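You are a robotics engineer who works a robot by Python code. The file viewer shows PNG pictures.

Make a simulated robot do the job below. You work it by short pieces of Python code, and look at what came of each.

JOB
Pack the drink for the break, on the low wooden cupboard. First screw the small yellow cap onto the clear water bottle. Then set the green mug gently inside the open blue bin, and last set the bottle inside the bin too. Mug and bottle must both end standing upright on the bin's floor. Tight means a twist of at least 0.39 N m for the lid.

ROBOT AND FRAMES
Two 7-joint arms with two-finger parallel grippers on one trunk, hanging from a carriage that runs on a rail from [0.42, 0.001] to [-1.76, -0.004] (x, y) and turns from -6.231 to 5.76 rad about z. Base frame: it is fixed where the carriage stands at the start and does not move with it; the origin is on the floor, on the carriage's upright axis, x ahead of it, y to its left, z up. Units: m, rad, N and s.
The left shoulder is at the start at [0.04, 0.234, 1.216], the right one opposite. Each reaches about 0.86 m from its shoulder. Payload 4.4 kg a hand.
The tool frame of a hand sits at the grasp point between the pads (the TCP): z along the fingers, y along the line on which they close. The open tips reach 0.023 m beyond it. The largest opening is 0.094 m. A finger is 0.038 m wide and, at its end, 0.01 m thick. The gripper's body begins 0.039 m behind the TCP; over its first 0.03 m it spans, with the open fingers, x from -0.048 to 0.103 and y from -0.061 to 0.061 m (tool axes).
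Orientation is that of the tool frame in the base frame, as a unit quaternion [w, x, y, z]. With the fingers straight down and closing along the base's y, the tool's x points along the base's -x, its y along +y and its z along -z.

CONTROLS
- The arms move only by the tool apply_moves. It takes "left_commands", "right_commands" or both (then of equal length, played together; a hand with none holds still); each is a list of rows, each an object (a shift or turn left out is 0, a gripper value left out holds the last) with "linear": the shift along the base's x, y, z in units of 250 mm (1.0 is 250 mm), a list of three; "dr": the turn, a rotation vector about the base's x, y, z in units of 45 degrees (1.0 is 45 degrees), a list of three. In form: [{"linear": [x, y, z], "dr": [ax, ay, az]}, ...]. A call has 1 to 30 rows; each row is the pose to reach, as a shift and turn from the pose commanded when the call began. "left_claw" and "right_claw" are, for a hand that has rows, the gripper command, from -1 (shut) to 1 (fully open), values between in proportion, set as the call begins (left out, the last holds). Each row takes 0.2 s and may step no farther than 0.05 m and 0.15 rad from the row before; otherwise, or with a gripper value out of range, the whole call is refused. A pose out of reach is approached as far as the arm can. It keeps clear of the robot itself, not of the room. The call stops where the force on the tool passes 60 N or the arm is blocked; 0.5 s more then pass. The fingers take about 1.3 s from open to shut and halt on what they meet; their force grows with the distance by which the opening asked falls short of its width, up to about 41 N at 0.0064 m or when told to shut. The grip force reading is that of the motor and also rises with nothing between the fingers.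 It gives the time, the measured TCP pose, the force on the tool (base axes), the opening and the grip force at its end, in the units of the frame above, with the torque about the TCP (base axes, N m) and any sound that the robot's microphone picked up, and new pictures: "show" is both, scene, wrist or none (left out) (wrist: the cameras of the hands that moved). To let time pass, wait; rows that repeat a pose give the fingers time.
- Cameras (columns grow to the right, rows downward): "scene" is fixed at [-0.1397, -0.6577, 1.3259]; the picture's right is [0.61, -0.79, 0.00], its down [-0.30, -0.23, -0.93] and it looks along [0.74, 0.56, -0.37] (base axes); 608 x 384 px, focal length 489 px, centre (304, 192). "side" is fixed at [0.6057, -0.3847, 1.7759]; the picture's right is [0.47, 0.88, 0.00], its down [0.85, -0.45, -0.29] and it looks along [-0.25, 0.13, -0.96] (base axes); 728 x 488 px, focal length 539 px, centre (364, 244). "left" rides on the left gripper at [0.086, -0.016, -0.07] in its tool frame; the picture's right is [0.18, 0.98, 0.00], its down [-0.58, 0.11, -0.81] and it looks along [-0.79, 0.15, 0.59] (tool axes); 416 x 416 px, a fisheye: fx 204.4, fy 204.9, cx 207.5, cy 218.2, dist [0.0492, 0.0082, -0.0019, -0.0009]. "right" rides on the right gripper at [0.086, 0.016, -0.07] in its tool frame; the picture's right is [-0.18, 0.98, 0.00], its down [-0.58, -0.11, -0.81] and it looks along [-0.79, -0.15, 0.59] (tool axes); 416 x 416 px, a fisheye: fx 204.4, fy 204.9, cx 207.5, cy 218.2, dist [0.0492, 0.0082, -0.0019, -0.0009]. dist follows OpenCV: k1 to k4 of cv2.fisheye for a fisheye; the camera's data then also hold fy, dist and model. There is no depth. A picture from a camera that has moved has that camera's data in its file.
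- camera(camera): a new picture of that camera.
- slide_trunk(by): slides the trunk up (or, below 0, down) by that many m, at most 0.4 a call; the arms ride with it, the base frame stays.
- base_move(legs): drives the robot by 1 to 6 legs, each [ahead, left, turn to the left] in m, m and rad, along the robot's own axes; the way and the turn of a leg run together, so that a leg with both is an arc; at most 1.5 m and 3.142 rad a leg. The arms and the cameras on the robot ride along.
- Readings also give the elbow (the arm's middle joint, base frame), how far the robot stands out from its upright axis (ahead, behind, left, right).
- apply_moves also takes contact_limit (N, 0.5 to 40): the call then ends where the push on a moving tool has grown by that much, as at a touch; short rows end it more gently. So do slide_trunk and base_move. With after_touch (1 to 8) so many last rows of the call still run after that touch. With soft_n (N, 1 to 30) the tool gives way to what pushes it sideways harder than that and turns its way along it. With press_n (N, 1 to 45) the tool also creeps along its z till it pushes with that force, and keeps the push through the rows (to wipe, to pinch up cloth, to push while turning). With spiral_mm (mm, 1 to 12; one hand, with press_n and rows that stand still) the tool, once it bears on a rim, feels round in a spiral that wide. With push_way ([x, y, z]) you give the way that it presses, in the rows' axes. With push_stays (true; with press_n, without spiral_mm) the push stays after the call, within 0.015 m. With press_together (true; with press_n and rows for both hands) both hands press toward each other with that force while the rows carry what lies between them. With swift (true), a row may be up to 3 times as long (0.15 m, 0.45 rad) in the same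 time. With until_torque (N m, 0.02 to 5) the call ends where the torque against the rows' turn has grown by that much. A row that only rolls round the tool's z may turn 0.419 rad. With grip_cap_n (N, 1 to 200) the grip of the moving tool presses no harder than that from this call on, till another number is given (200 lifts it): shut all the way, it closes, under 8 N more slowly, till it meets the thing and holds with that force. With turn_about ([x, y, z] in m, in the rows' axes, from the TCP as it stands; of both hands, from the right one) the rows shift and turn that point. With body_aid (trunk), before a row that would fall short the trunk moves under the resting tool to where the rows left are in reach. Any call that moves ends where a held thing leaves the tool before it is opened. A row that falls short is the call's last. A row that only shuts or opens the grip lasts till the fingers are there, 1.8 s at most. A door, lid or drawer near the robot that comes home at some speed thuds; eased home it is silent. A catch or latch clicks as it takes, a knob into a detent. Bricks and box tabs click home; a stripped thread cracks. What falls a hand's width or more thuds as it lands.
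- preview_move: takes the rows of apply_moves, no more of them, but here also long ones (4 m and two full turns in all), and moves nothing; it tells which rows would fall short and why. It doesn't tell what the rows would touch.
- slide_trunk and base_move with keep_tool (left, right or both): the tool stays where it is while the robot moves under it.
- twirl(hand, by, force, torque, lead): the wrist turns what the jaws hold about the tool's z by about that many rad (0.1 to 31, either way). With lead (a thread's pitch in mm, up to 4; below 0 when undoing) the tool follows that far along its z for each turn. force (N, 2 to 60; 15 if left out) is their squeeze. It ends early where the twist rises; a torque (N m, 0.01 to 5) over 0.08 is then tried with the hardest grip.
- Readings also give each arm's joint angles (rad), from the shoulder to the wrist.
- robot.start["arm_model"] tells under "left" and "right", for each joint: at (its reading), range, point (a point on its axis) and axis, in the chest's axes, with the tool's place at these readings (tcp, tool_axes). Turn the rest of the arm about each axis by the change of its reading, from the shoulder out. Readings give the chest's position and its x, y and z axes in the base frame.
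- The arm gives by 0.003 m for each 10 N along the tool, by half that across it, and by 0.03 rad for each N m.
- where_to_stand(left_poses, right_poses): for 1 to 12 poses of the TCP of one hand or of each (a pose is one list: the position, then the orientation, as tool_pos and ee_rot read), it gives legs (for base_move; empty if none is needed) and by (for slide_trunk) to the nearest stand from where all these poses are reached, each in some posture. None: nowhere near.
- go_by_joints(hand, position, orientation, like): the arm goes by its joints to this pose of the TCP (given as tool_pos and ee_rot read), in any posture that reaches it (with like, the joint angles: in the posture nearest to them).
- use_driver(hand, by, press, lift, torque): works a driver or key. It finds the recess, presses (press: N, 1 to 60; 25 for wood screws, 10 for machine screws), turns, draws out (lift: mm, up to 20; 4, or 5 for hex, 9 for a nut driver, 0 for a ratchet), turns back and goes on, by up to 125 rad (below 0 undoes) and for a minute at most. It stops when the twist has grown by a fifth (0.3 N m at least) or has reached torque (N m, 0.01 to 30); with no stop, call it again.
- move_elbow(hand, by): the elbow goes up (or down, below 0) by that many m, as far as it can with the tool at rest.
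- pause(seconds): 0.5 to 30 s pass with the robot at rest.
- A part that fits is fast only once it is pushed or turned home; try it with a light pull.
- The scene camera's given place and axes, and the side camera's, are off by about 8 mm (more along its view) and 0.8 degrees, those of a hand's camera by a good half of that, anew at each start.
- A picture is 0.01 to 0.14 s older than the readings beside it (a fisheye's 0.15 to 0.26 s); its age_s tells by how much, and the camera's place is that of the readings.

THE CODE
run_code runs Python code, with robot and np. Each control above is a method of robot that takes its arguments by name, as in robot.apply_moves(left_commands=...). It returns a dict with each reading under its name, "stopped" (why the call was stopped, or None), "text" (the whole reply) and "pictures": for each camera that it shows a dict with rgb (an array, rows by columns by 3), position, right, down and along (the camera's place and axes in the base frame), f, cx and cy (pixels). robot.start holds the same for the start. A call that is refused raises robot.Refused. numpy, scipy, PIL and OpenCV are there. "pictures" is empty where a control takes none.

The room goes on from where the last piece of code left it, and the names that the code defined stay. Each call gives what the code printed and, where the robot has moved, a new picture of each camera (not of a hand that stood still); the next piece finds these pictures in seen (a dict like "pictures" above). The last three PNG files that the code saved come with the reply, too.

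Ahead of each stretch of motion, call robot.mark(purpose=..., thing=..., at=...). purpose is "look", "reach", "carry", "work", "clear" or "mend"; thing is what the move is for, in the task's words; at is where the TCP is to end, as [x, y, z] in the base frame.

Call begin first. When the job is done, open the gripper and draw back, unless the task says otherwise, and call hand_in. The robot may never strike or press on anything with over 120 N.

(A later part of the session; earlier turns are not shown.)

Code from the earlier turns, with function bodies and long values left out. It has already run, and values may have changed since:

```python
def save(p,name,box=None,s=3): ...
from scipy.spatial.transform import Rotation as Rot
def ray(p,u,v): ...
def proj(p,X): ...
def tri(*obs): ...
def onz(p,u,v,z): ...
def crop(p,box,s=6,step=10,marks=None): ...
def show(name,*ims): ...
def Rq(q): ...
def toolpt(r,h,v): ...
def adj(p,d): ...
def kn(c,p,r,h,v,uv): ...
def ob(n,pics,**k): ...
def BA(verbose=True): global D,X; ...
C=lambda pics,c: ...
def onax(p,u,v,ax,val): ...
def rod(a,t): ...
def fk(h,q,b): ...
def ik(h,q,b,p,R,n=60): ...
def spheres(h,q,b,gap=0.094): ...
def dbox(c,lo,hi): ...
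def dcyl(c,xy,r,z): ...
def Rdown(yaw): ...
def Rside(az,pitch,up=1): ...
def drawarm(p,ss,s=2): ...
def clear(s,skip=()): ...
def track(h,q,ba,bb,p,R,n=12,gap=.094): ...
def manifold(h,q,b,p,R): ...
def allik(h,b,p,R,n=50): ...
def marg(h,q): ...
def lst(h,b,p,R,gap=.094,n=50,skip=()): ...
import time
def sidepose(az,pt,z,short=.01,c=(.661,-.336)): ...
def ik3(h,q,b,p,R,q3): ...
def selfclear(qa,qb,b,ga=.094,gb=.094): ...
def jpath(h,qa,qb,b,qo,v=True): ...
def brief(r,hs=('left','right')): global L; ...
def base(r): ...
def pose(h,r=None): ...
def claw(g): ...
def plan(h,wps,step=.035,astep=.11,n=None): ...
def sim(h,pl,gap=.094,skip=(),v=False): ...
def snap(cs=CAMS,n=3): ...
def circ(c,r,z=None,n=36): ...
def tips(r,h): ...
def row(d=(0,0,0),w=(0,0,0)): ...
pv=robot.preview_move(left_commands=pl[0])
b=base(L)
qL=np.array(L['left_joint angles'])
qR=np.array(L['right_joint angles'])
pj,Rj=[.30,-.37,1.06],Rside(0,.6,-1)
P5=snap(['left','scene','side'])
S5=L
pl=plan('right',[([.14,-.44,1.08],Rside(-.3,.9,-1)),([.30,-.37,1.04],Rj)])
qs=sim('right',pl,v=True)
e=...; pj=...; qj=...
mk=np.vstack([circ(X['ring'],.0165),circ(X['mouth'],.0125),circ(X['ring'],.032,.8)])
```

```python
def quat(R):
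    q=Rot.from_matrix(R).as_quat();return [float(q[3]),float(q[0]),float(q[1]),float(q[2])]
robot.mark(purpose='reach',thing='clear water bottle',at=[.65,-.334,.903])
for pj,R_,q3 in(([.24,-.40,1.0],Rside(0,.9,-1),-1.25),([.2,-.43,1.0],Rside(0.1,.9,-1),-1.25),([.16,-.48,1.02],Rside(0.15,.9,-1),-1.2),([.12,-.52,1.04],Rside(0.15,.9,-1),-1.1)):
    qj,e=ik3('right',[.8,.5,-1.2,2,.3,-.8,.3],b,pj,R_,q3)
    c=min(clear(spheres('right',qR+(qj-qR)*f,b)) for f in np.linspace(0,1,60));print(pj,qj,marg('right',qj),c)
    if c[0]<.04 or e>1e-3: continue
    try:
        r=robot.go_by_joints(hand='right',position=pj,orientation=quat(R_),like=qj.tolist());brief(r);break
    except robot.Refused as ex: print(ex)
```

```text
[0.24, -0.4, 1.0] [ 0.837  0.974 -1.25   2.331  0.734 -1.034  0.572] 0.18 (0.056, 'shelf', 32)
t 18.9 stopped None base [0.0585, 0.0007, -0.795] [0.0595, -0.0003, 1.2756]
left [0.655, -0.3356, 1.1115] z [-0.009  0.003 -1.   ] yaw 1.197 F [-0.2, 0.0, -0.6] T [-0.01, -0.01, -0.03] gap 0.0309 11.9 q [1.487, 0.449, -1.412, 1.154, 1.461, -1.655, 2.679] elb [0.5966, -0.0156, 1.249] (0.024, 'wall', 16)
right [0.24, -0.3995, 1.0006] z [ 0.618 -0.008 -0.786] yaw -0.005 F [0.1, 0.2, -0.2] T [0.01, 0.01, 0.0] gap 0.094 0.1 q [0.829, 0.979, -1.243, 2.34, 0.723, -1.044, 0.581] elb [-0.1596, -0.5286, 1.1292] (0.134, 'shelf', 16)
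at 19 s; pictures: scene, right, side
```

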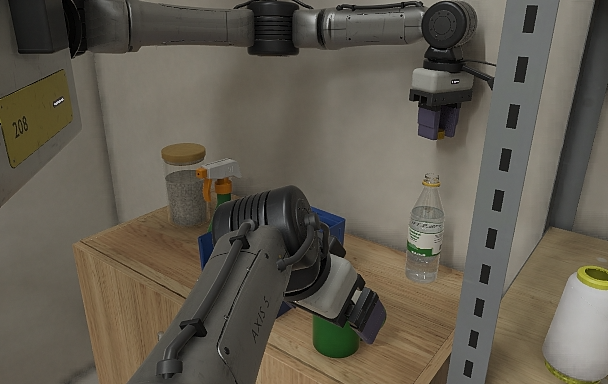

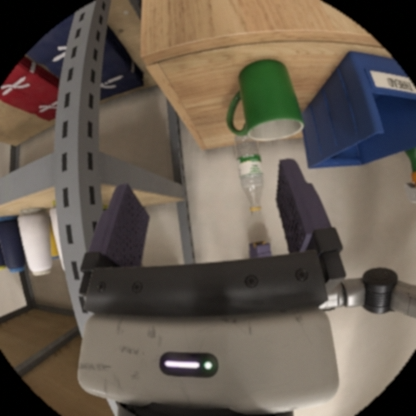

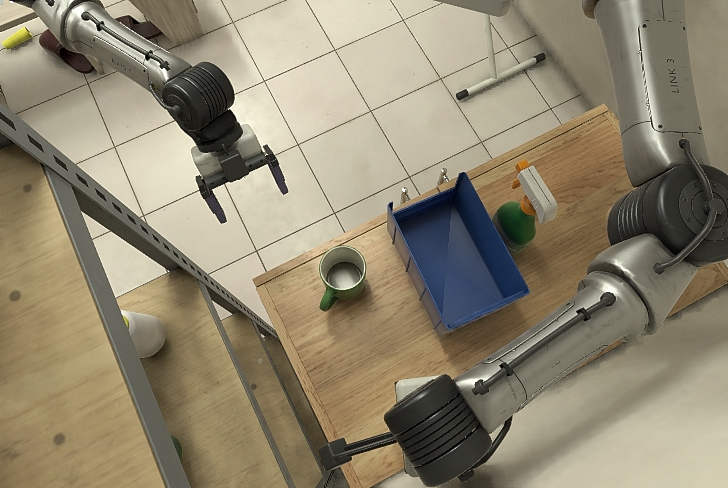

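```python
P6=snap(['right']);S6=L
bot=np.array([.6615,-.335])
ph,Rh=sidepose(-.1,.4,.903,.011,bot);pp,_=sidepose(-.1,.4,.912,.05,bot)
pl=plan('right',[([.38,-.36,1.02],Rside(-.04,.7,-1)),([.55,-.328,1.005],Rside(-.1,.48,-1)),([.595,-.329,.95],Rside(-.1,.42,-1)),(pp,Rh)],step=.03);qs=sim('right',pl,v=True)
print([fk('right',q,b)[2][3] for q in qs[-8:]])
full=plan('right',[([.38,-.36,1.02],Rside(-.04,.7,-1)),([.55,-.328,1.005],Rside(-.1,.48,-1)),([.595,-.329,.95],Rside(-.1,.42,-1)),(pp,Rh),(ph,Rh)],step=.03);sim('right',full)
print(robot.preview_move(right_commands=full[0])['text'])
```

```text
[ 0.255 -0.395  1.004] [ 0.841  0.925 -1.24   2.321  0.706 -1.064  0.596] (0.069, 'shelf', 32)
   [ 0.274 -0.389  1.008] [ 0.848  0.872 -1.235  2.3    0.679 -1.077  0.617] (0.075, 'shelf', 32)
   [ 0.295 -0.382  1.012] [ 0.855  0.812 -1.231  2.271  0.648 -1.088  0.638] (0.081, 'shelf', 32)
   [ 0.319 -0.375  1.016] [ 0.861  0.746 -1.227  2.232  0.611 -1.092  0.656] (0.088, 'shelf', 32)
   [ 0.345 -0.368  1.019] [ 0.866  0.676 -1.225  2.183  0.57  -1.089  0.672] (0.095, 'shelf', 32)
   [ 0.373 -0.362  1.02 ] [ 0.868  0.603 -1.223  2.123  0.525 -1.075  0.684] (0.098, 'mug', 27)
   [ 0.403 -0.355  1.02 ] [ 0.87   0.527 -1.223  2.052  0.475 -1.057  0.694] (0.097, 'mug', 20)
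   [ 0.435 -0.347  1.019] [ 0.872  0.445 -1.224  1.966  0.423 -1.03   0.702] (0.076, 'mug', 20)
   [ 0.468 -0.34   1.016] [ 0.874  0.364 -1.223  1.87   0.37  -0.992  0.71 ] (0.062, 'mug', 20)
   [ 0.5   -0.333  1.013] [ 0.874  0.287 -1.221  1.769  0.319 -0.944  0.716] (0.055, 'mug', 20)
   [ 0.528 -0.329  1.009] [ 0.873  0.219 -1.217  1.668  0.269 -0.887  0.724] (0.046, 'mug', 20)
   [ 0.551 -0.328  1.005] [ 0.871  0.163 -1.211  1.573  0.223 -0.825  0.732] (0.038, 'mug', 20)
   [ 0.571 -0.328  0.989] [ 0.861  0.116 -1.212  1.467  0.186 -0.743  0.733] (0.028, 'mug', 20)
   [ 0.586 -0.329  0.965] [ 0.84   0.07  -1.211  1.352  0.135 -0.647  0.741] (0.026, 'mug', 20)
   [ 0.598 -0.329  0.945] [ 0.821  0.03  -1.205  1.249  0.089 -0.564  0.75 ] (0.036, 'mug', 20)
   [ 0.606 -0.33   0.927] [ 0.807 -0.006 -1.198  1.16   0.052 -0.496  0.758] (0.044, 'mug', 20)
   [ 0.612 -0.33   0.912] [ 0.793 -0.036 -1.187  1.084  0.017 -0.437  0.766] (0.033, 'mug', 16)
right 17 rows; worst (0.026, 'mug', 20) err 0.0 end q [ 0.793 -0.036 -1.187  1.084  0.017 -0.437  0.766]
[array([ 0.067, -0.453,  1.048]), array([ 0.087, -0.438,  1.045]), array([ 0.103, -0.424,  1.043]), array([ 0.114, -0.411,  1.04 ]), array([ 0.123, -0.395,  1.033]), array([ 0.131, -0.381,  1.028]), array([ 0.137, -0.369,  1.025]), array([ 0.143, -0.359,  1.022])]
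right 19 rows; worst (0.025, 'cup', 20) err 0.0 end q [ 0.864 -0.172 -1.194  0.785  0.04  -0.291  0.763]
every row is in reach
at 19 s; pictures: scene, side
```

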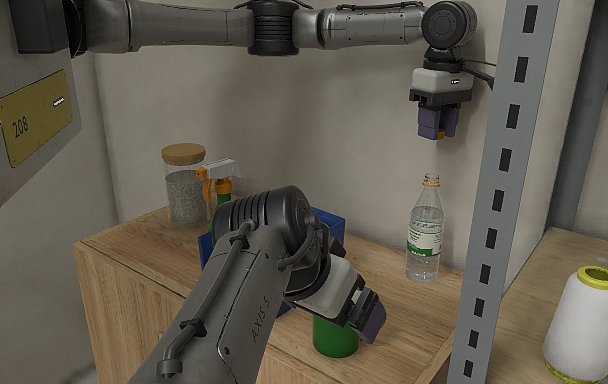

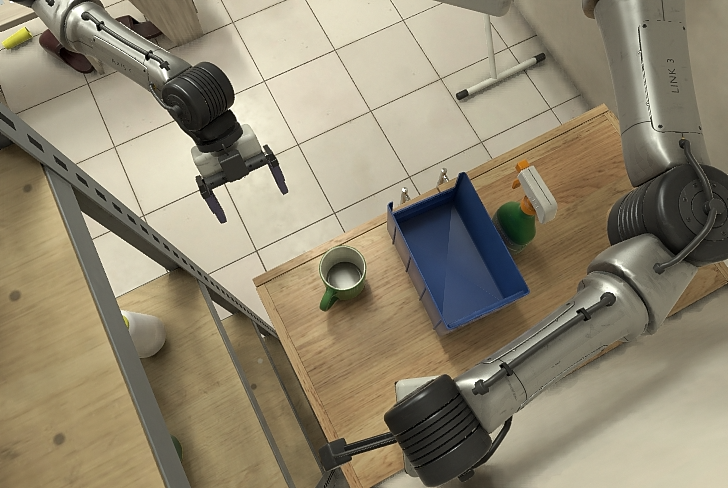

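```python
pp,_=sidepose(-.1,.4,.915,.04,bot)
pl=plan('right',[([.38,-.36,1.025],Rside(-.04,.7,-1)),([.56,-.329,1.012],Rside(-.1,.46,-1)),([.605,-.33,.955],Rside(-.1,.41,-1)),(pp,Rh)],step=.028);qs=sim('right',pl)
r=robot.apply_moves(right_commands=pl[0]);brief(r)
```

```text
right 19 rows; worst (0.037, 'cup', 20) err 0.0 end q [ 0.814 -0.062 -1.189  1.034  0.033 -0.419  0.759]
t 23.2 stopped None base [0.0585, 0.0007, -0.795] [0.0596, -0.0005, 1.2756]
left [0.6552, -0.3357, 1.1116] z [-0.009  0.003 -1.   ] yaw 1.197 F [-0.4, -0.2, 0.0] T [0.01, 0.01, -0.02] gap 0.0309 11.8 q [1.487, 0.449, -1.412, 1.154, 1.461, -1.655, 2.679] elb [0.5966, -0.0156, 1.249] (0.023, 'wall', 16)
right [0.6201, -0.3331, 0.9132] z [ 0.92  -0.082 -0.382] yaw -0.09 F [-0.2, 0.5, -0.8] T [-0.04, 0.0, 0.03] gap 0.094 0.0 q [0.808, -0.047, -1.183, 1.044, 0.038, -0.405, 0.754] elb [0.1507, -0.358, 1.0253] (0.035, 'mug', 16)
["right joints allow a turn about the tool's z of: [1.396, -5.585]"]
at 23 s; pictures: scene, right, side
```

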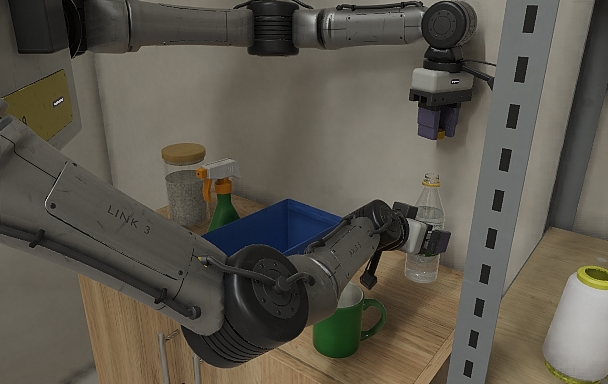

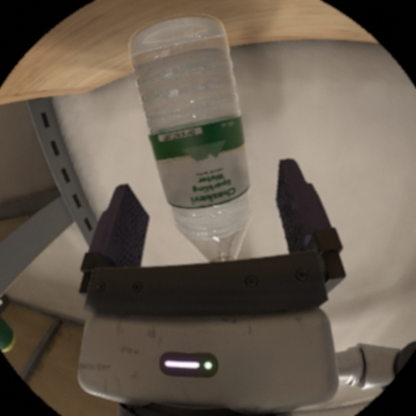

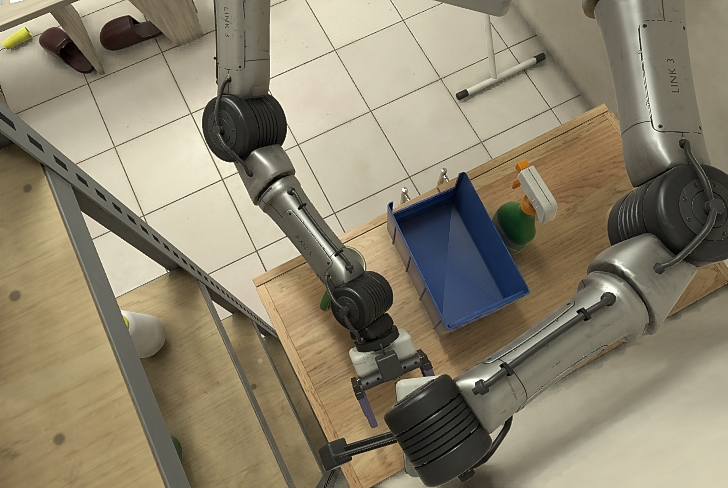

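```python
P7=snap(['right','left','scene']);S7=L
mk=np.vstack([circ([*bot,z],.032,n=60) for z in(.805,.87,.93)]+[tips(L,'right')])
show('a.png',crop(C(P7,'right'),(90,0,330,280),4,marks=mk),crop(C(P7,'left'),(150,10,300,160),5,marks=np.vstack([tips(L,'right'),circ(X['ring'],.0165)])))
print(Rq(L['right_ee_rot']).as_matrix(), Rq(L['right_ee_rot']).inv().apply(np.r_[bot,.9]-L['right_tool_pos']))
```

```text
[[-0.38   0.09   0.92 ]
 [ 0.039  0.996 -0.082]
 [-0.924  0.005 -0.382]] [-0.004  0.002  0.043]
at 23 s; pictures: a.png
```

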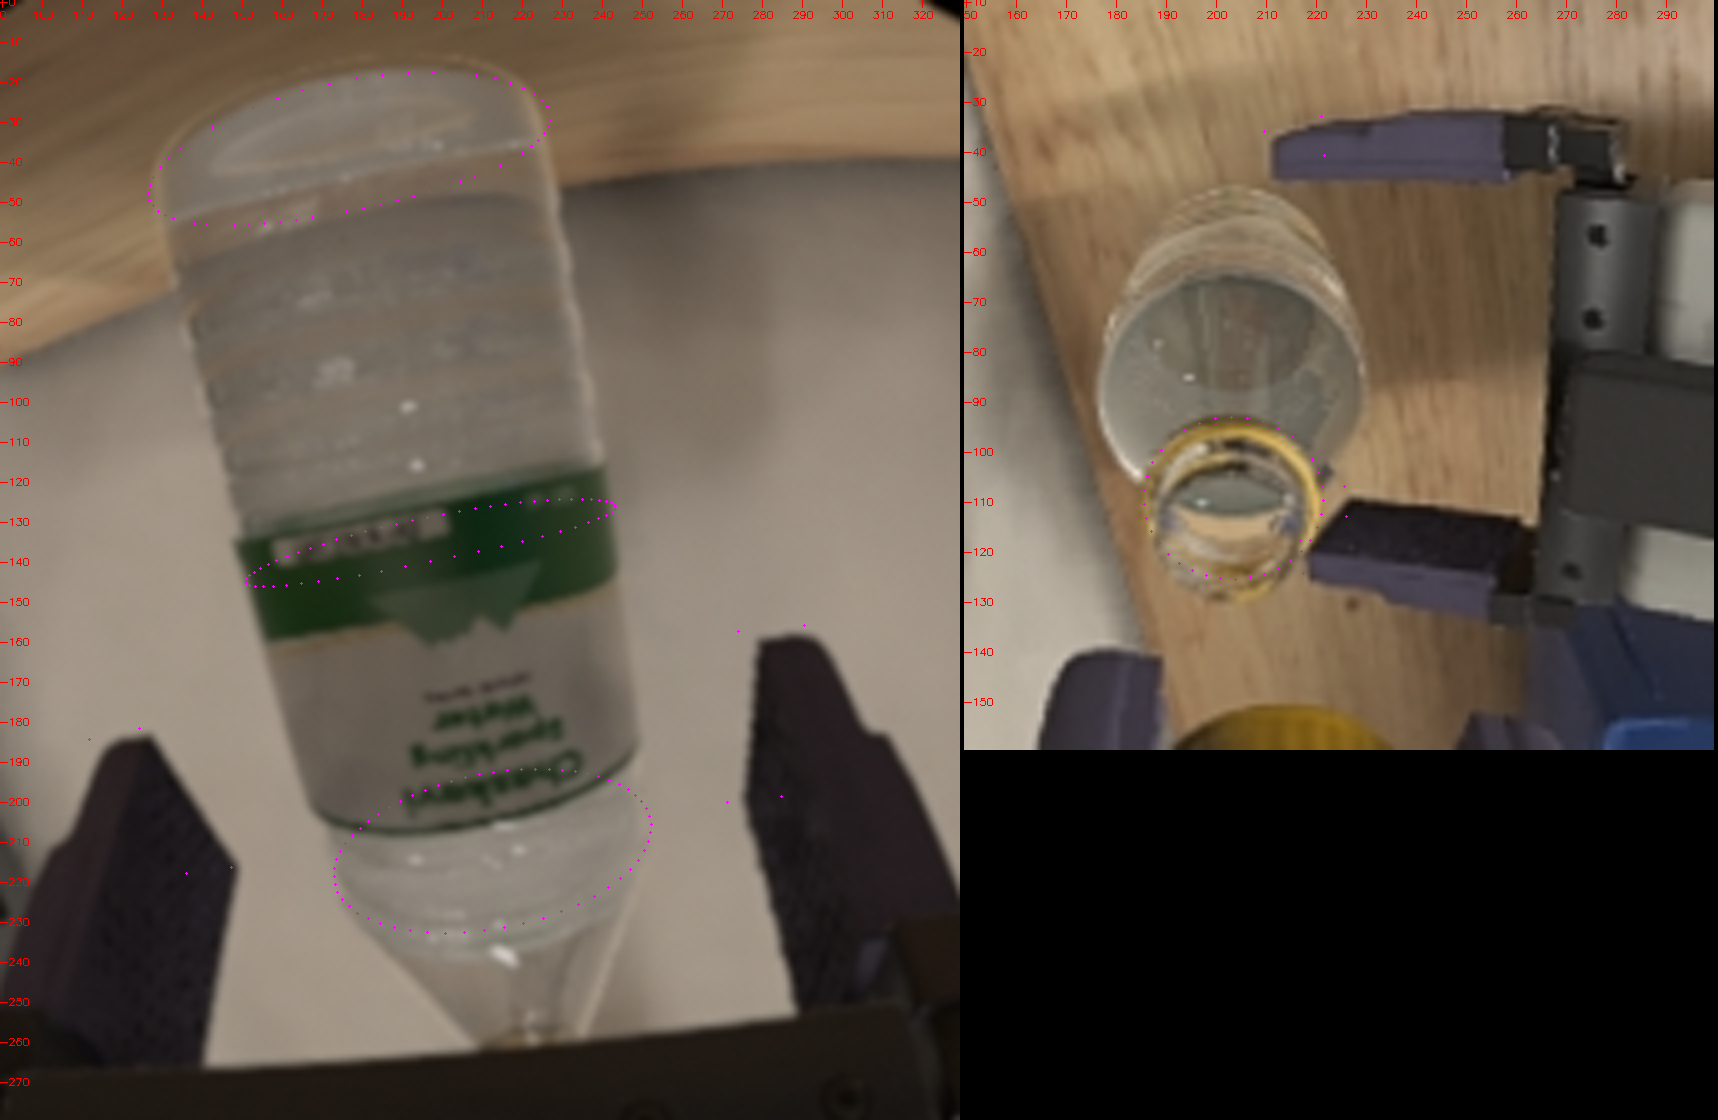

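```python
np.set_printoptions(precision=4)
p=C(P7,'left')
a1=onz(p,211.5,45.5,.922);a2=onz(p,218.5,119.5,.922);a3=onz(p,226.5,109,.887);rg_=onz(p,203.5,109.6,.997)
print(a1,a2,a3,(a1+a2)/2,np.linalg.norm(a1-a2),'reading',toolpt(L,'right',[-.019,0,.023]),'ring',rg_,'shoulder',onz(p,203,89,.937))
Rr=Rq(L['right_ee_rot']).as_matrix();print('ring in tool',Rr.T@(np.r_[rg_[:2],.922]-(a1+a2)/2))
print(P7['right']['position'],seen['right']['position'],toolpt(L,'right',[.086,.016,-.07]))
# right cam: lateral offset of bottle from finger mid-plane
p=C(P7,'right')
def tl(p,uv,ax,val,r,h):
    o,d=ray(p,*uv);R=Rq(r[h+'_ee_rot']).as_matrix();o=R.T@(o-r[h+'_tool_pos']);d=R.T@d;return o+d*(val-o[ax])/d[ax]
for uv in[(279,159.5),(127.3,183.3),(275.5,199),(149,216.5)]: print(tl(p,uv,2,.023,L,'right'))
for uv in[(249.3,186),(166.5,200)]: print(tl(p,uv,2,.04,L,'right'))
```

```text
[ 0.6434 -0.3813  0.922 ] [ 0.651  -0.2857  0.922 ] [ 0.6376 -0.2835  0.887 ] [ 0.6472 -0.3335  0.922 ] 0.09590161625332493 reading [ 0.6485 -0.3357  0.922 ] ring [ 0.661  -0.3359  0.997 ] shoulder [ 0.6618 -0.3361  0.937 ]
ring in tool [-0.0053 -0.0011  0.0129]
[ 0.5247 -0.3074  0.8623] [ 0.5247 -0.3074  0.8623] [ 0.5244 -0.3081  0.8606]
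[0.0171 0.05   0.023 ]
[ 0.0172 -0.0457  0.023 ]
[-0.0182  0.0499  0.023 ]
[-0.0195 -0.0458  0.023 ]
[-0.0193  0.0333  0.04  ]
[-0.022  -0.0341  0.04  ]
at 23 s; pictures: none, as the robot has not moved
```

```python
d=0.0305*np.array([.996,-.089,0])-0.0016*np.array([.089,.996,0])+[0,0,-.01]
r=robot.apply_moves(right_commands=[row(d*f,[-.003*f,0,0]) for f in(.2,.5,.8,.95,1)],right_claw=claw(.078));brief(r,['right'])
if not r['stopped'] and np.linalg.norm(r['right_force'])<3:
    robot.mark(purpose='work',thing='clear water bottle (hold it)',at=list(r['right_tool_pos']))
    r=robot.apply_moves(right_commands=[row()],right_claw=-1,grip_cap_n=20);brief(r)
```

```text
t 24.6 stopped None base [0.0585, 0.0007, -0.795] [0.0598, -0.0004, 1.2756]
right [0.6525, -0.3365, 0.905] z [ 0.9204 -0.0816 -0.3823] yaw -0.09 F [-0.4, 0.4, -0.3] T [0.01, 0.03, 0.0] gap 0.0779 0.0 q [0.866, -0.162, -1.189, 0.787, 0.065, -0.276, 0.742] elb [0.1833, -0.3337, 1.0455] (0.046, 'mug', 14)
["right joints allow a turn about the tool's z of: [1.396, -5.585]"]
t 26.1 stopped None base [0.0585, 0.0007, -0.795] [0.0596, -0.0002, 1.2756]
left [0.6551, -0.3354, 1.1115] z [-0.0095  0.0032 -0.9999] yaw 1.197 F [0.5, -0.2, 0.3] T [-0.02, -0.04, 0.02] gap 0.0309 12.6 q [1.487, 0.449, -1.412, 1.154, 1.461, -1.655, 2.679] elb [0.5966, -0.0156, 1.249] (0.023, 'wall', 16)
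right [0.6511, -0.3362, 0.9047] z [ 0.9174 -0.0802 -0.3899] yaw -0.089 F [-0.2, 1.2, 0.9] T [0.05, 0.02, 0.06] gap 0.0599 19.7 q [0.871, -0.161, -1.201, 0.789, 0.08, -0.286, 0.738] elb [0.1861, -0.3356, 1.0488] (0.046, 'mug', 16)
["right joints allow a turn about the tool's z of: [1.396, -5.585]"]
at 26 s; pictures: scene, right, side
```

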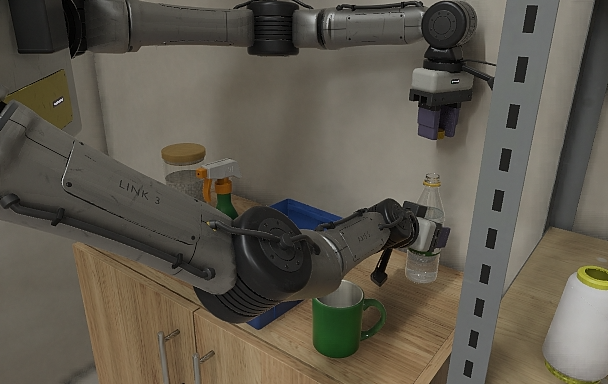

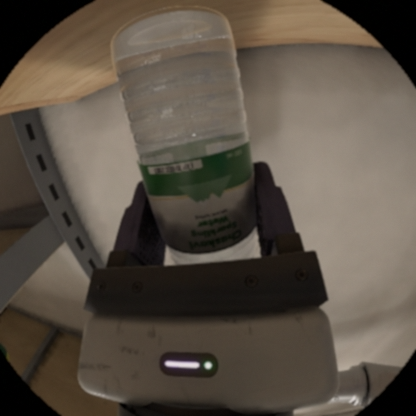

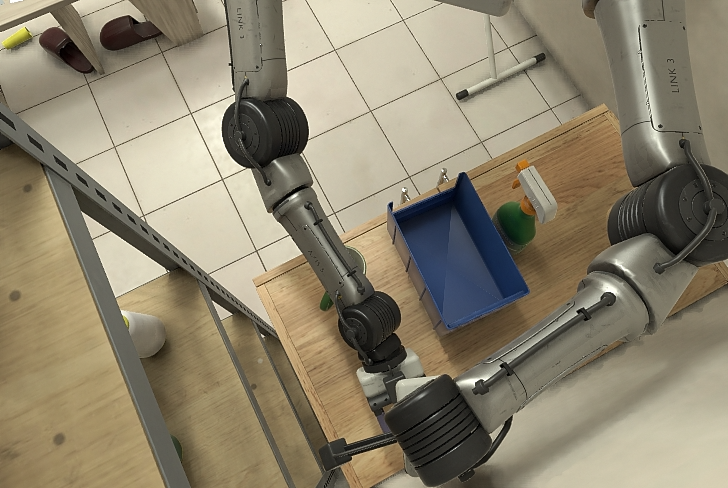

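```python
P8=snap(['left','scene']);S8=L
robot.mark(purpose='carry',thing='small yellow cap',at=[.6613,-.3355,1.033])
pl=plan('left',[([.6613,-.3356,1.049],Rdown(1.2))],step=.016)
r=robot.apply_moves(left_commands=pl[0]);brief(r,['left'])
time.sleep(1)
P9=snap(['left','scene']);S9=L
def capmk(r): 
    return np.vstack([[toolpt(r,'left',v) for v in circ([0,0,z],.0157)] for z in(.025,.011)])
mk=np.vstack([circ(X['ring'],.0165),circ(X['mouth'],.0125)])
show('a.png',crop(C(P9,'left'),(160,90,270,215),8,marks=np.vstack([mk,capmk(L)])),crop(C(P9,'scene'),(405,140,460,200),14))
show('b.png',crop(C(P8,'left'),(160,30,270,160),8,marks=mk),crop(C(P9,'left'),(160,90,270,215),8))
```

```text
t 27.5 stopped None base [0.0585, 0.0007, -0.795] [0.0597, -0.0003, 1.2756]
left [0.6608, -0.338, 1.0472] z [ 0.0067 -0.0027 -1.    ] yaw 1.201 F [-0.3, -0.1, 0.4] T [0.03, -0.01, 0.01] gap 0.0309 12.9 q [1.395, 0.435, -1.426, 1.11, 1.391, -1.559, 2.655] elb [0.5893, -0.0176, 1.2184] (0.019, 'wall', 16)
["left joints allow a turn about the tool's z of: [5.585, -0.349]"]
at 27 s; pictures: scene, left, side, a.png, b.png
```

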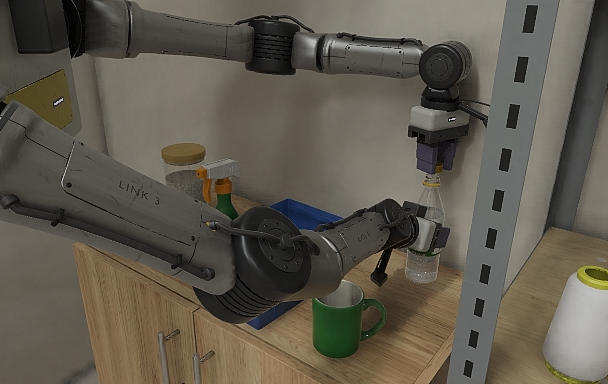

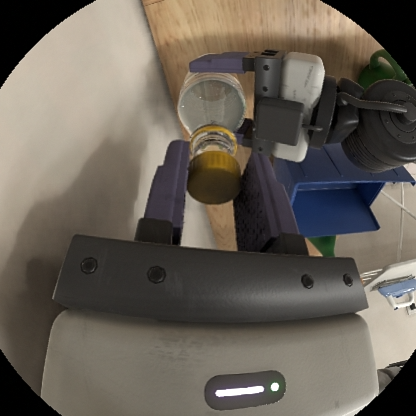

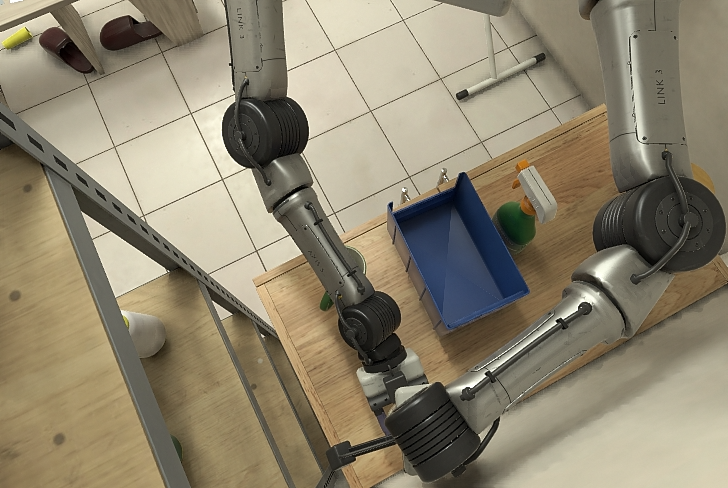

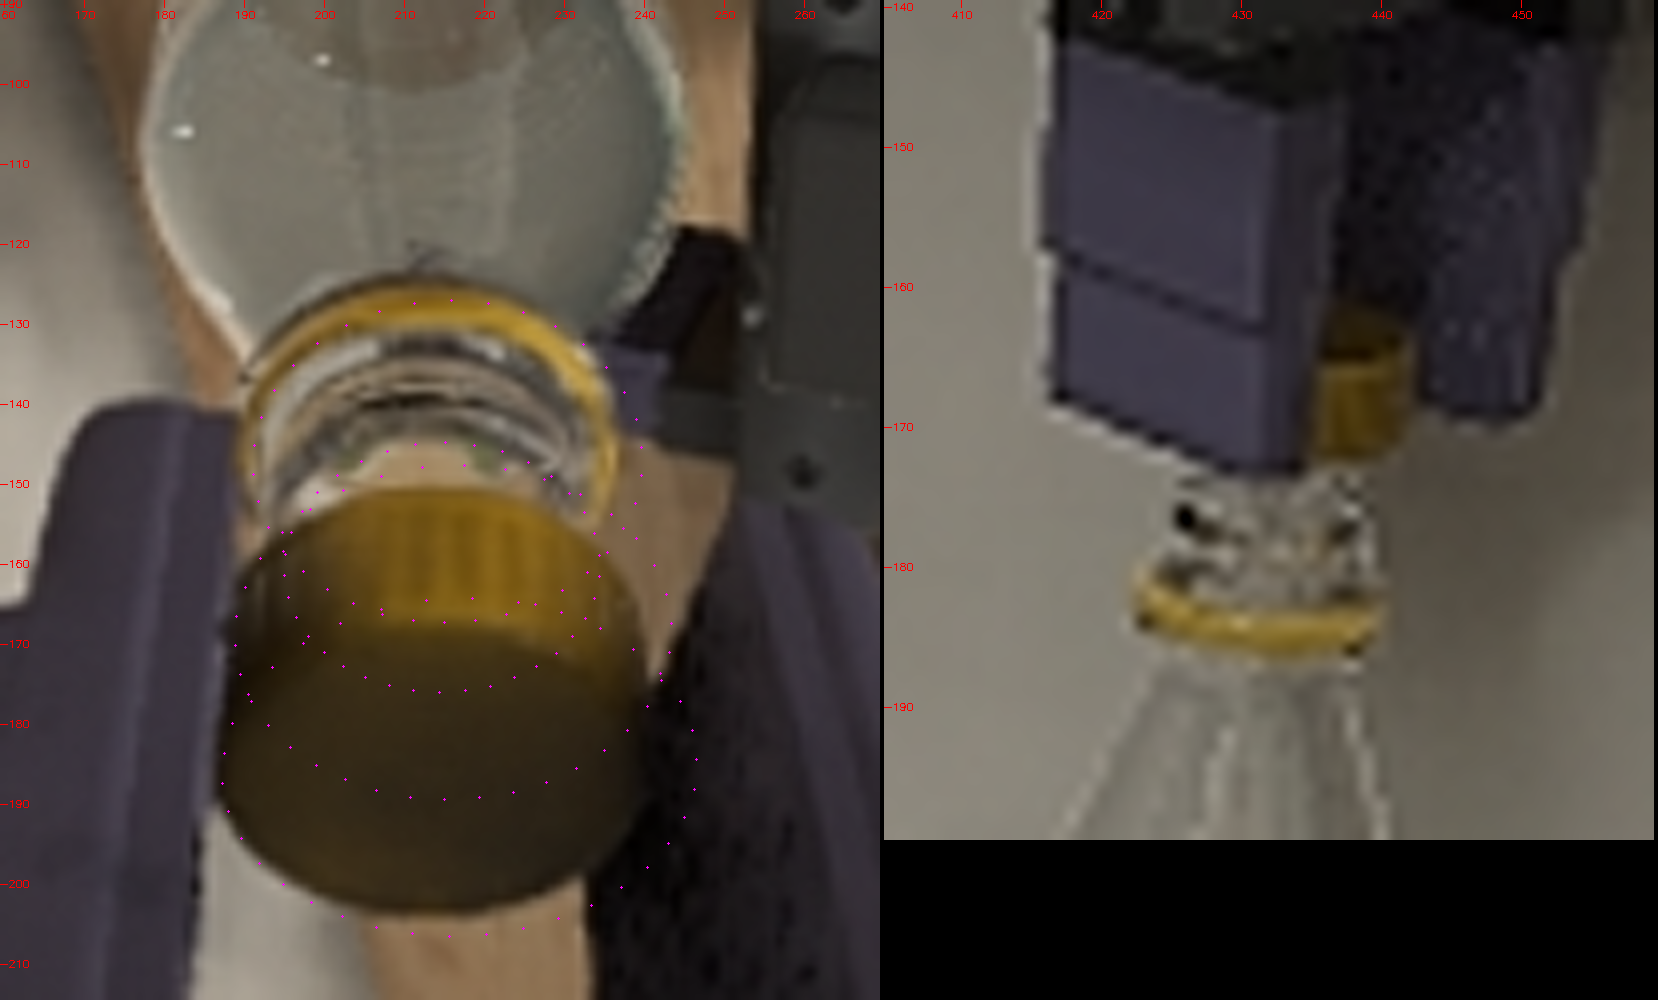

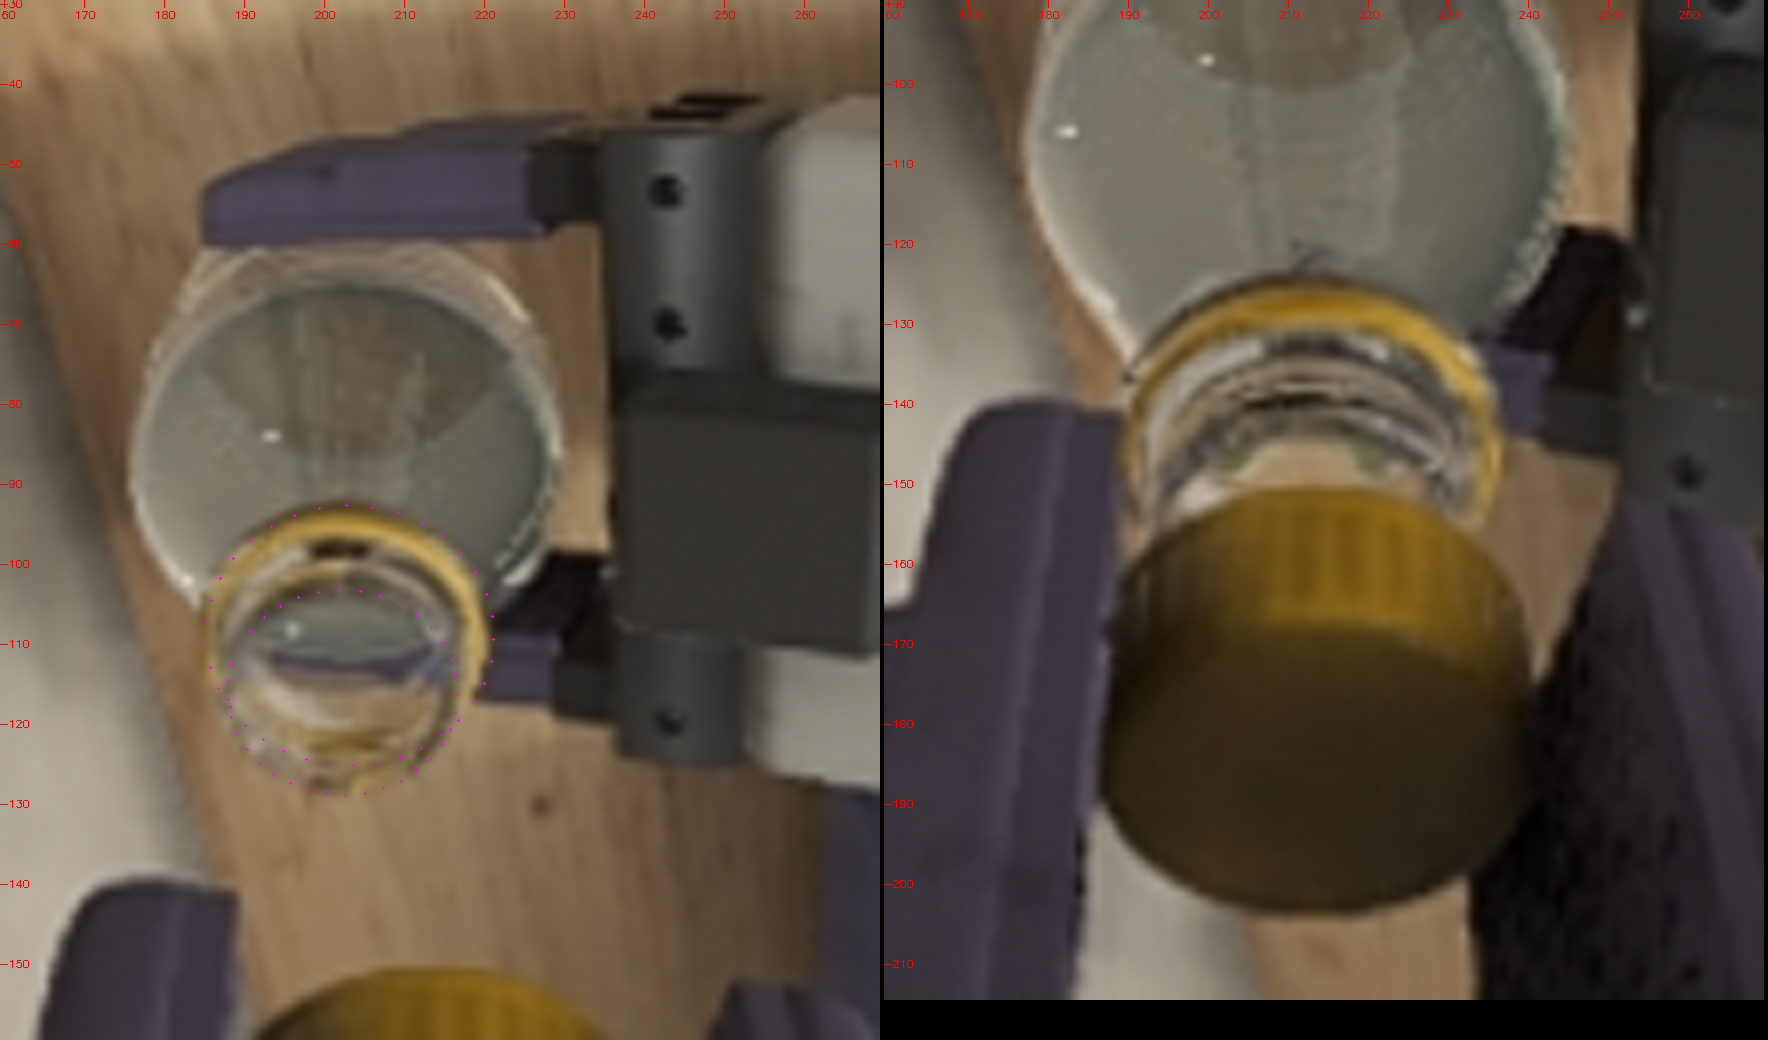

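```python
rows=[row([-.0002,.0007,-z]) for z in np.arange(.003,.0245,.003)]
r=robot.apply_moves(left_commands=rows,contact_limit=3);brief(r)
time.sleep(.6)
P10=snap(['left','scene']);S10=L
show('a.png',crop(C(P10,'left'),(160,90,270,215),7),crop(C(P10,'scene'),(405,140,460,200),14))
```

```text
t 29.0 stopped stopped in row 5 (left hand): the force on the tool changed by as much as was asked; the commanded pose now lies on the row's line, as far along as the tool got base [0.0585, 0.0007, -0.795] [0.0596, -0.0002, 1.2756]
left [0.6609, -0.3351, 1.0388] z [ 0.0067 -0.0027 -1.    ] yaw 1.204 F [-0.3, 0.6, 0.8] T [-0.02, 0.03, -0.03] gap 0.0309 12.1 q [1.377, 0.438, -1.426, 1.112, 1.382, -1.546, 2.653] elb [0.592, -0.0143, 1.2139] (0.019, 'wall', 16)
right [0.651, -0.3361, 0.9045] z [ 0.9184 -0.0809 -0.3872] yaw -0.088 F [-1.2, 0.0, 0.4] T [-0.06, 0.03, 0.02] gap 0.0598 19.7 q [0.869, -0.161, -1.196, 0.791, 0.072, -0.284, 0.738] elb [0.1868, -0.3362, 1.0485] (0.046, 'mug', 16)
["left joints allow a turn about the tool's z of: [5.585, -0.349]", "stopped in row 5 (left hand): the force on the tool changed by as much as was asked; the commanded pose now lies on the row's line, as far along as the tool got"]
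at 29 s; pictures: scene, left, side, a.png
```

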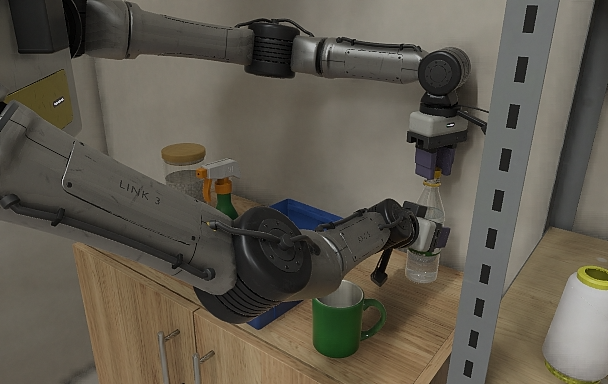

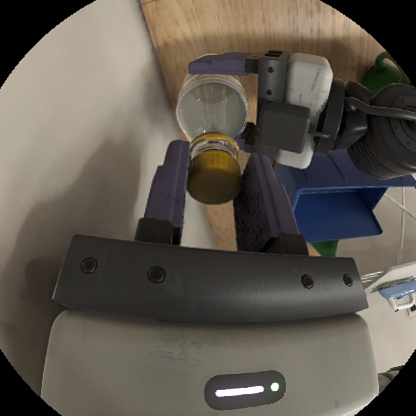

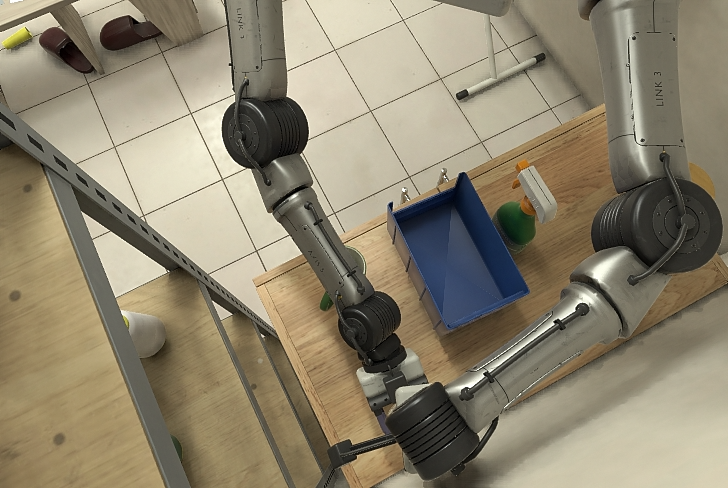

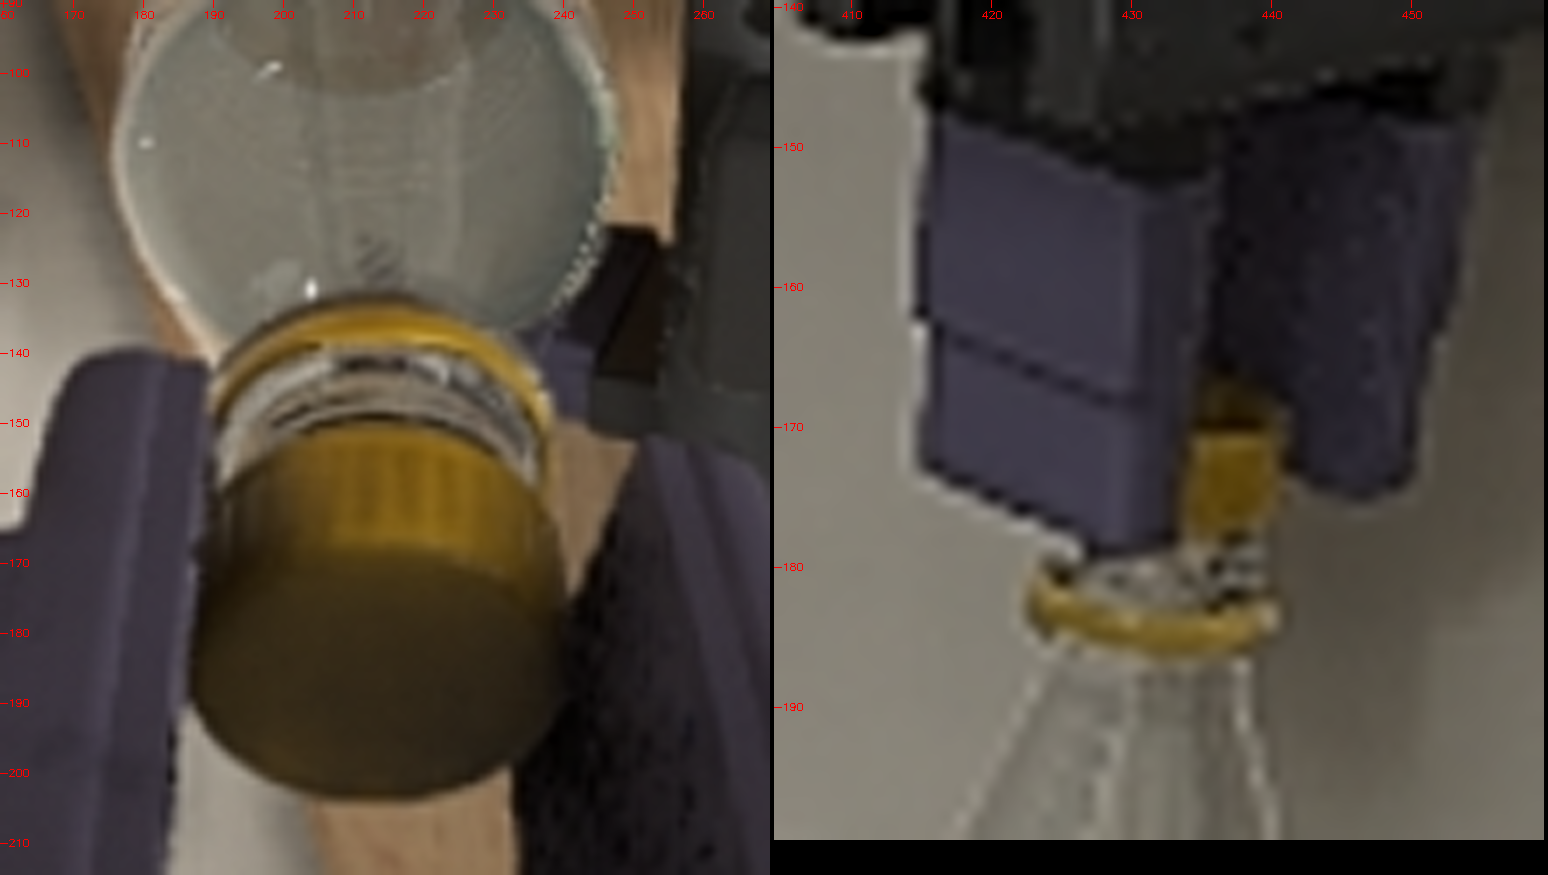

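```python
robot.mark(purpose='work',thing='small yellow cap',at=[.660,-.3365,1.03])
r=robot.apply_moves(left_commands=[row([-.0007,-.0009,0])]+[row([-.0011,-.0014,0])]*5,press_n=4,grip_cap_n=22);brief(r)
time.sleep(.6)
P11=snap(['left','scene']);S11=L
show('a.png',crop(C(P11,'left'),(160,90,270,215),7),crop(C(P11,'scene'),(405,140,460,200),14))
```

```text
t 30.5 stopped None base [0.0585, 0.0007, -0.795] [0.0596, -0.0003, 1.2756]
left [0.6607, -0.3369, 1.0333] z [ 0.0067 -0.0027 -1.    ] yaw 1.204 F [-0.8, 0.0, 0.0] T [0.06, 0.02, 0.0] gap 0.0307 19.2 q [1.372, 0.433, -1.428, 1.105, 1.377, -1.539, 2.653] elb [0.589, -0.0186, 1.2118] (0.02, 'wall', 16)
right [0.651, -0.3361, 0.9046] z [ 0.9184 -0.0809 -0.3872] yaw -0.088 F [0.4, -0.8, -0.4] T [-0.07, -0.03, 0.03] gap 0.0595 19.1 q [0.869, -0.161, -1.197, 0.791, 0.073, -0.284, 0.737] elb [0.1868, -0.3362, 1.0485] (0.046, 'mug', 16)
["left joints allow a turn about the tool's z of: [5.585, -0.349]"]
at 30 s; pictures: scene, left, side, a.png
```

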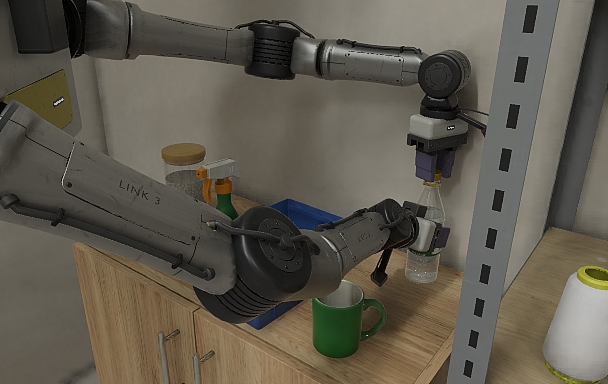

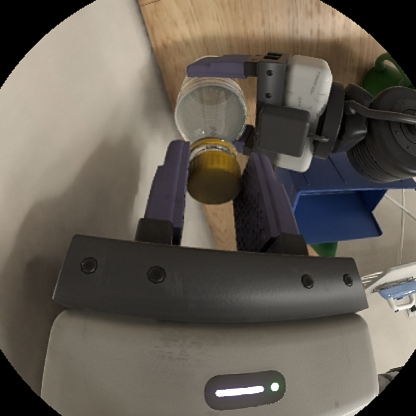

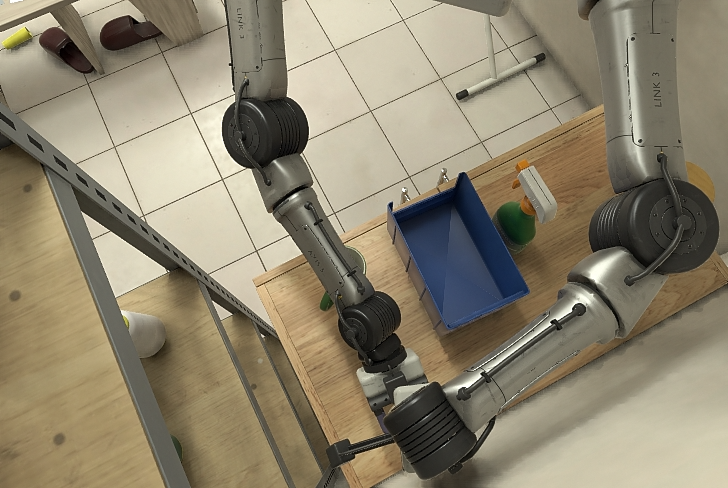

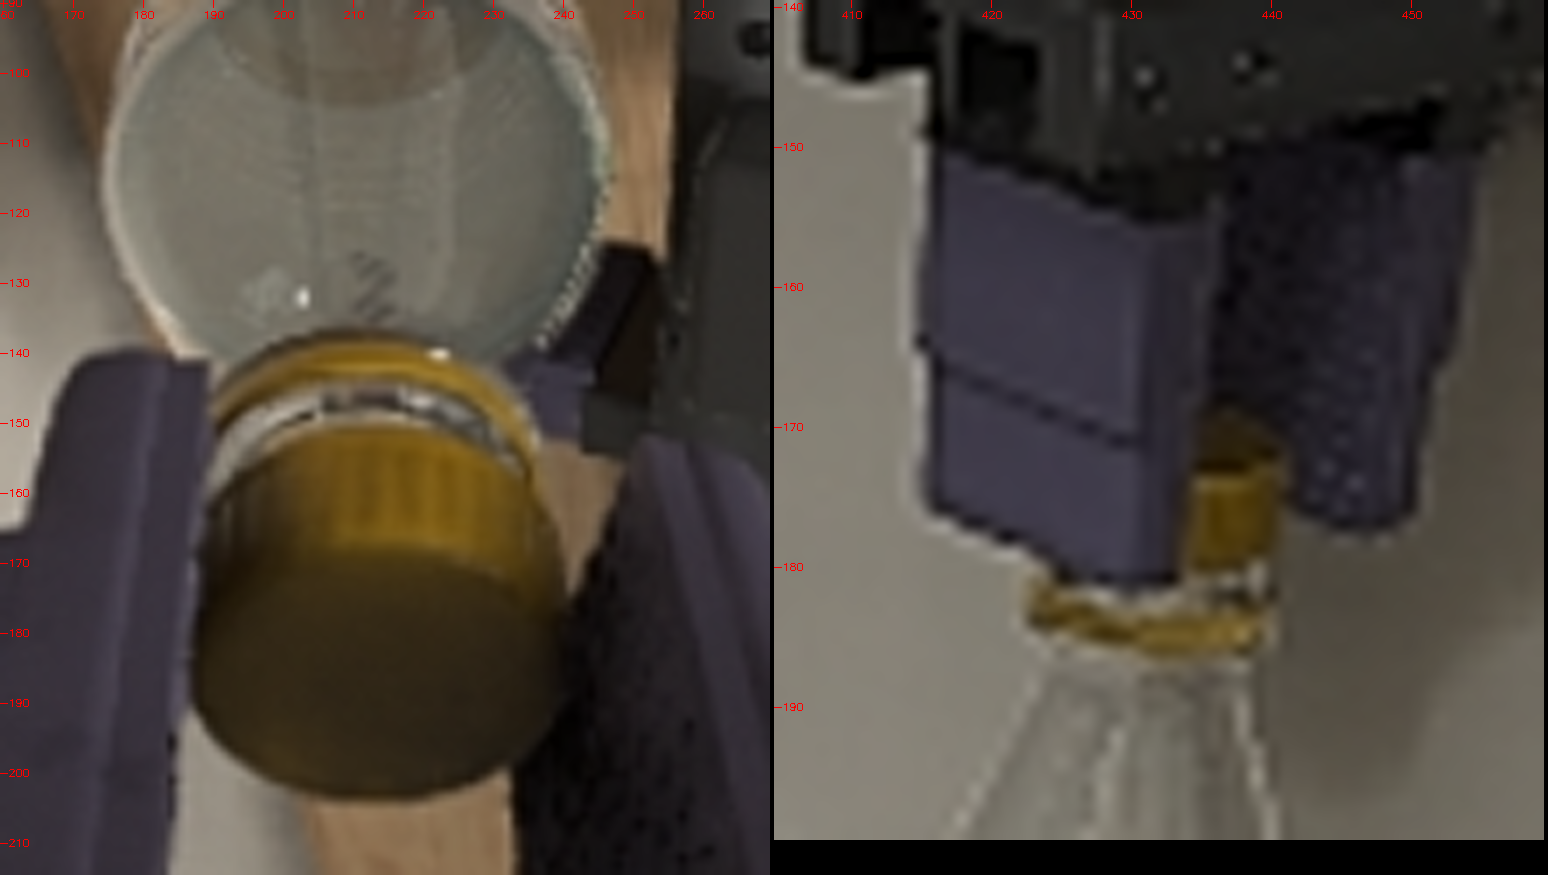

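```python
def turnrows(a,step,dz=0):
    n=int(np.ceil(abs(a)/step));return [row([0,0,dz*f],[0,0,a*f]) for f in np.linspace(0,1,n+1)[1:]]
rows=turnrows(-2.7,.21)
pv=robot.preview_move(left_commands=rows);print(pv['text'])
def look(n='a.png'):
    time.sleep(.6);Pn=snap(['left','scene','right'])
    show(n,crop(Pn['left'],(160,90,270,215),6),crop(Pn['scene'],(405,140,460,200),12),crop(Pn['right'],(100,60,300,270),2,20));return Pn
if 'every row' in pv['text']:
    r=robot.apply_moves(left_commands=rows,press_n=5,until_torque=.3);brief(r)
    P12=look()
```

```text
every row is in reach
t 33.5 stopped None base [0.0585, 0.0007, -0.795] [0.0607, 0.0003, 1.2772]
left [0.6628, -0.3361, 1.0298] z [-0.0002  0.0057 -1.    ] yaw -1.499 F [0.1, 4.4, 3.1] T [0.2, -0.23, 0.08] gap 0.0307 19.3 q [1.374, 0.431, -1.442, 1.094, 1.391, -1.534, -0.056] elb [0.59, -0.0183, 1.2113] (0.017, 'wall', 16)
right [0.6526, -0.3356, 0.9046] z [ 0.9153 -0.0834 -0.3941] yaw -0.094 F [0.3, -2.7, 0.2] T [0.22, 0.05, 0.0] gap 0.0598 19.6 q [0.873, -0.161, -1.201, 0.789, 0.086, -0.286, 0.738] elb [0.1854, -0.335, 1.0504] (0.049, 'mug', 14)
["left joints allow a turn about the tool's z of: [2.967, -3.142]"]
at 34 s; pictures: scene, left, side, a.png
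```

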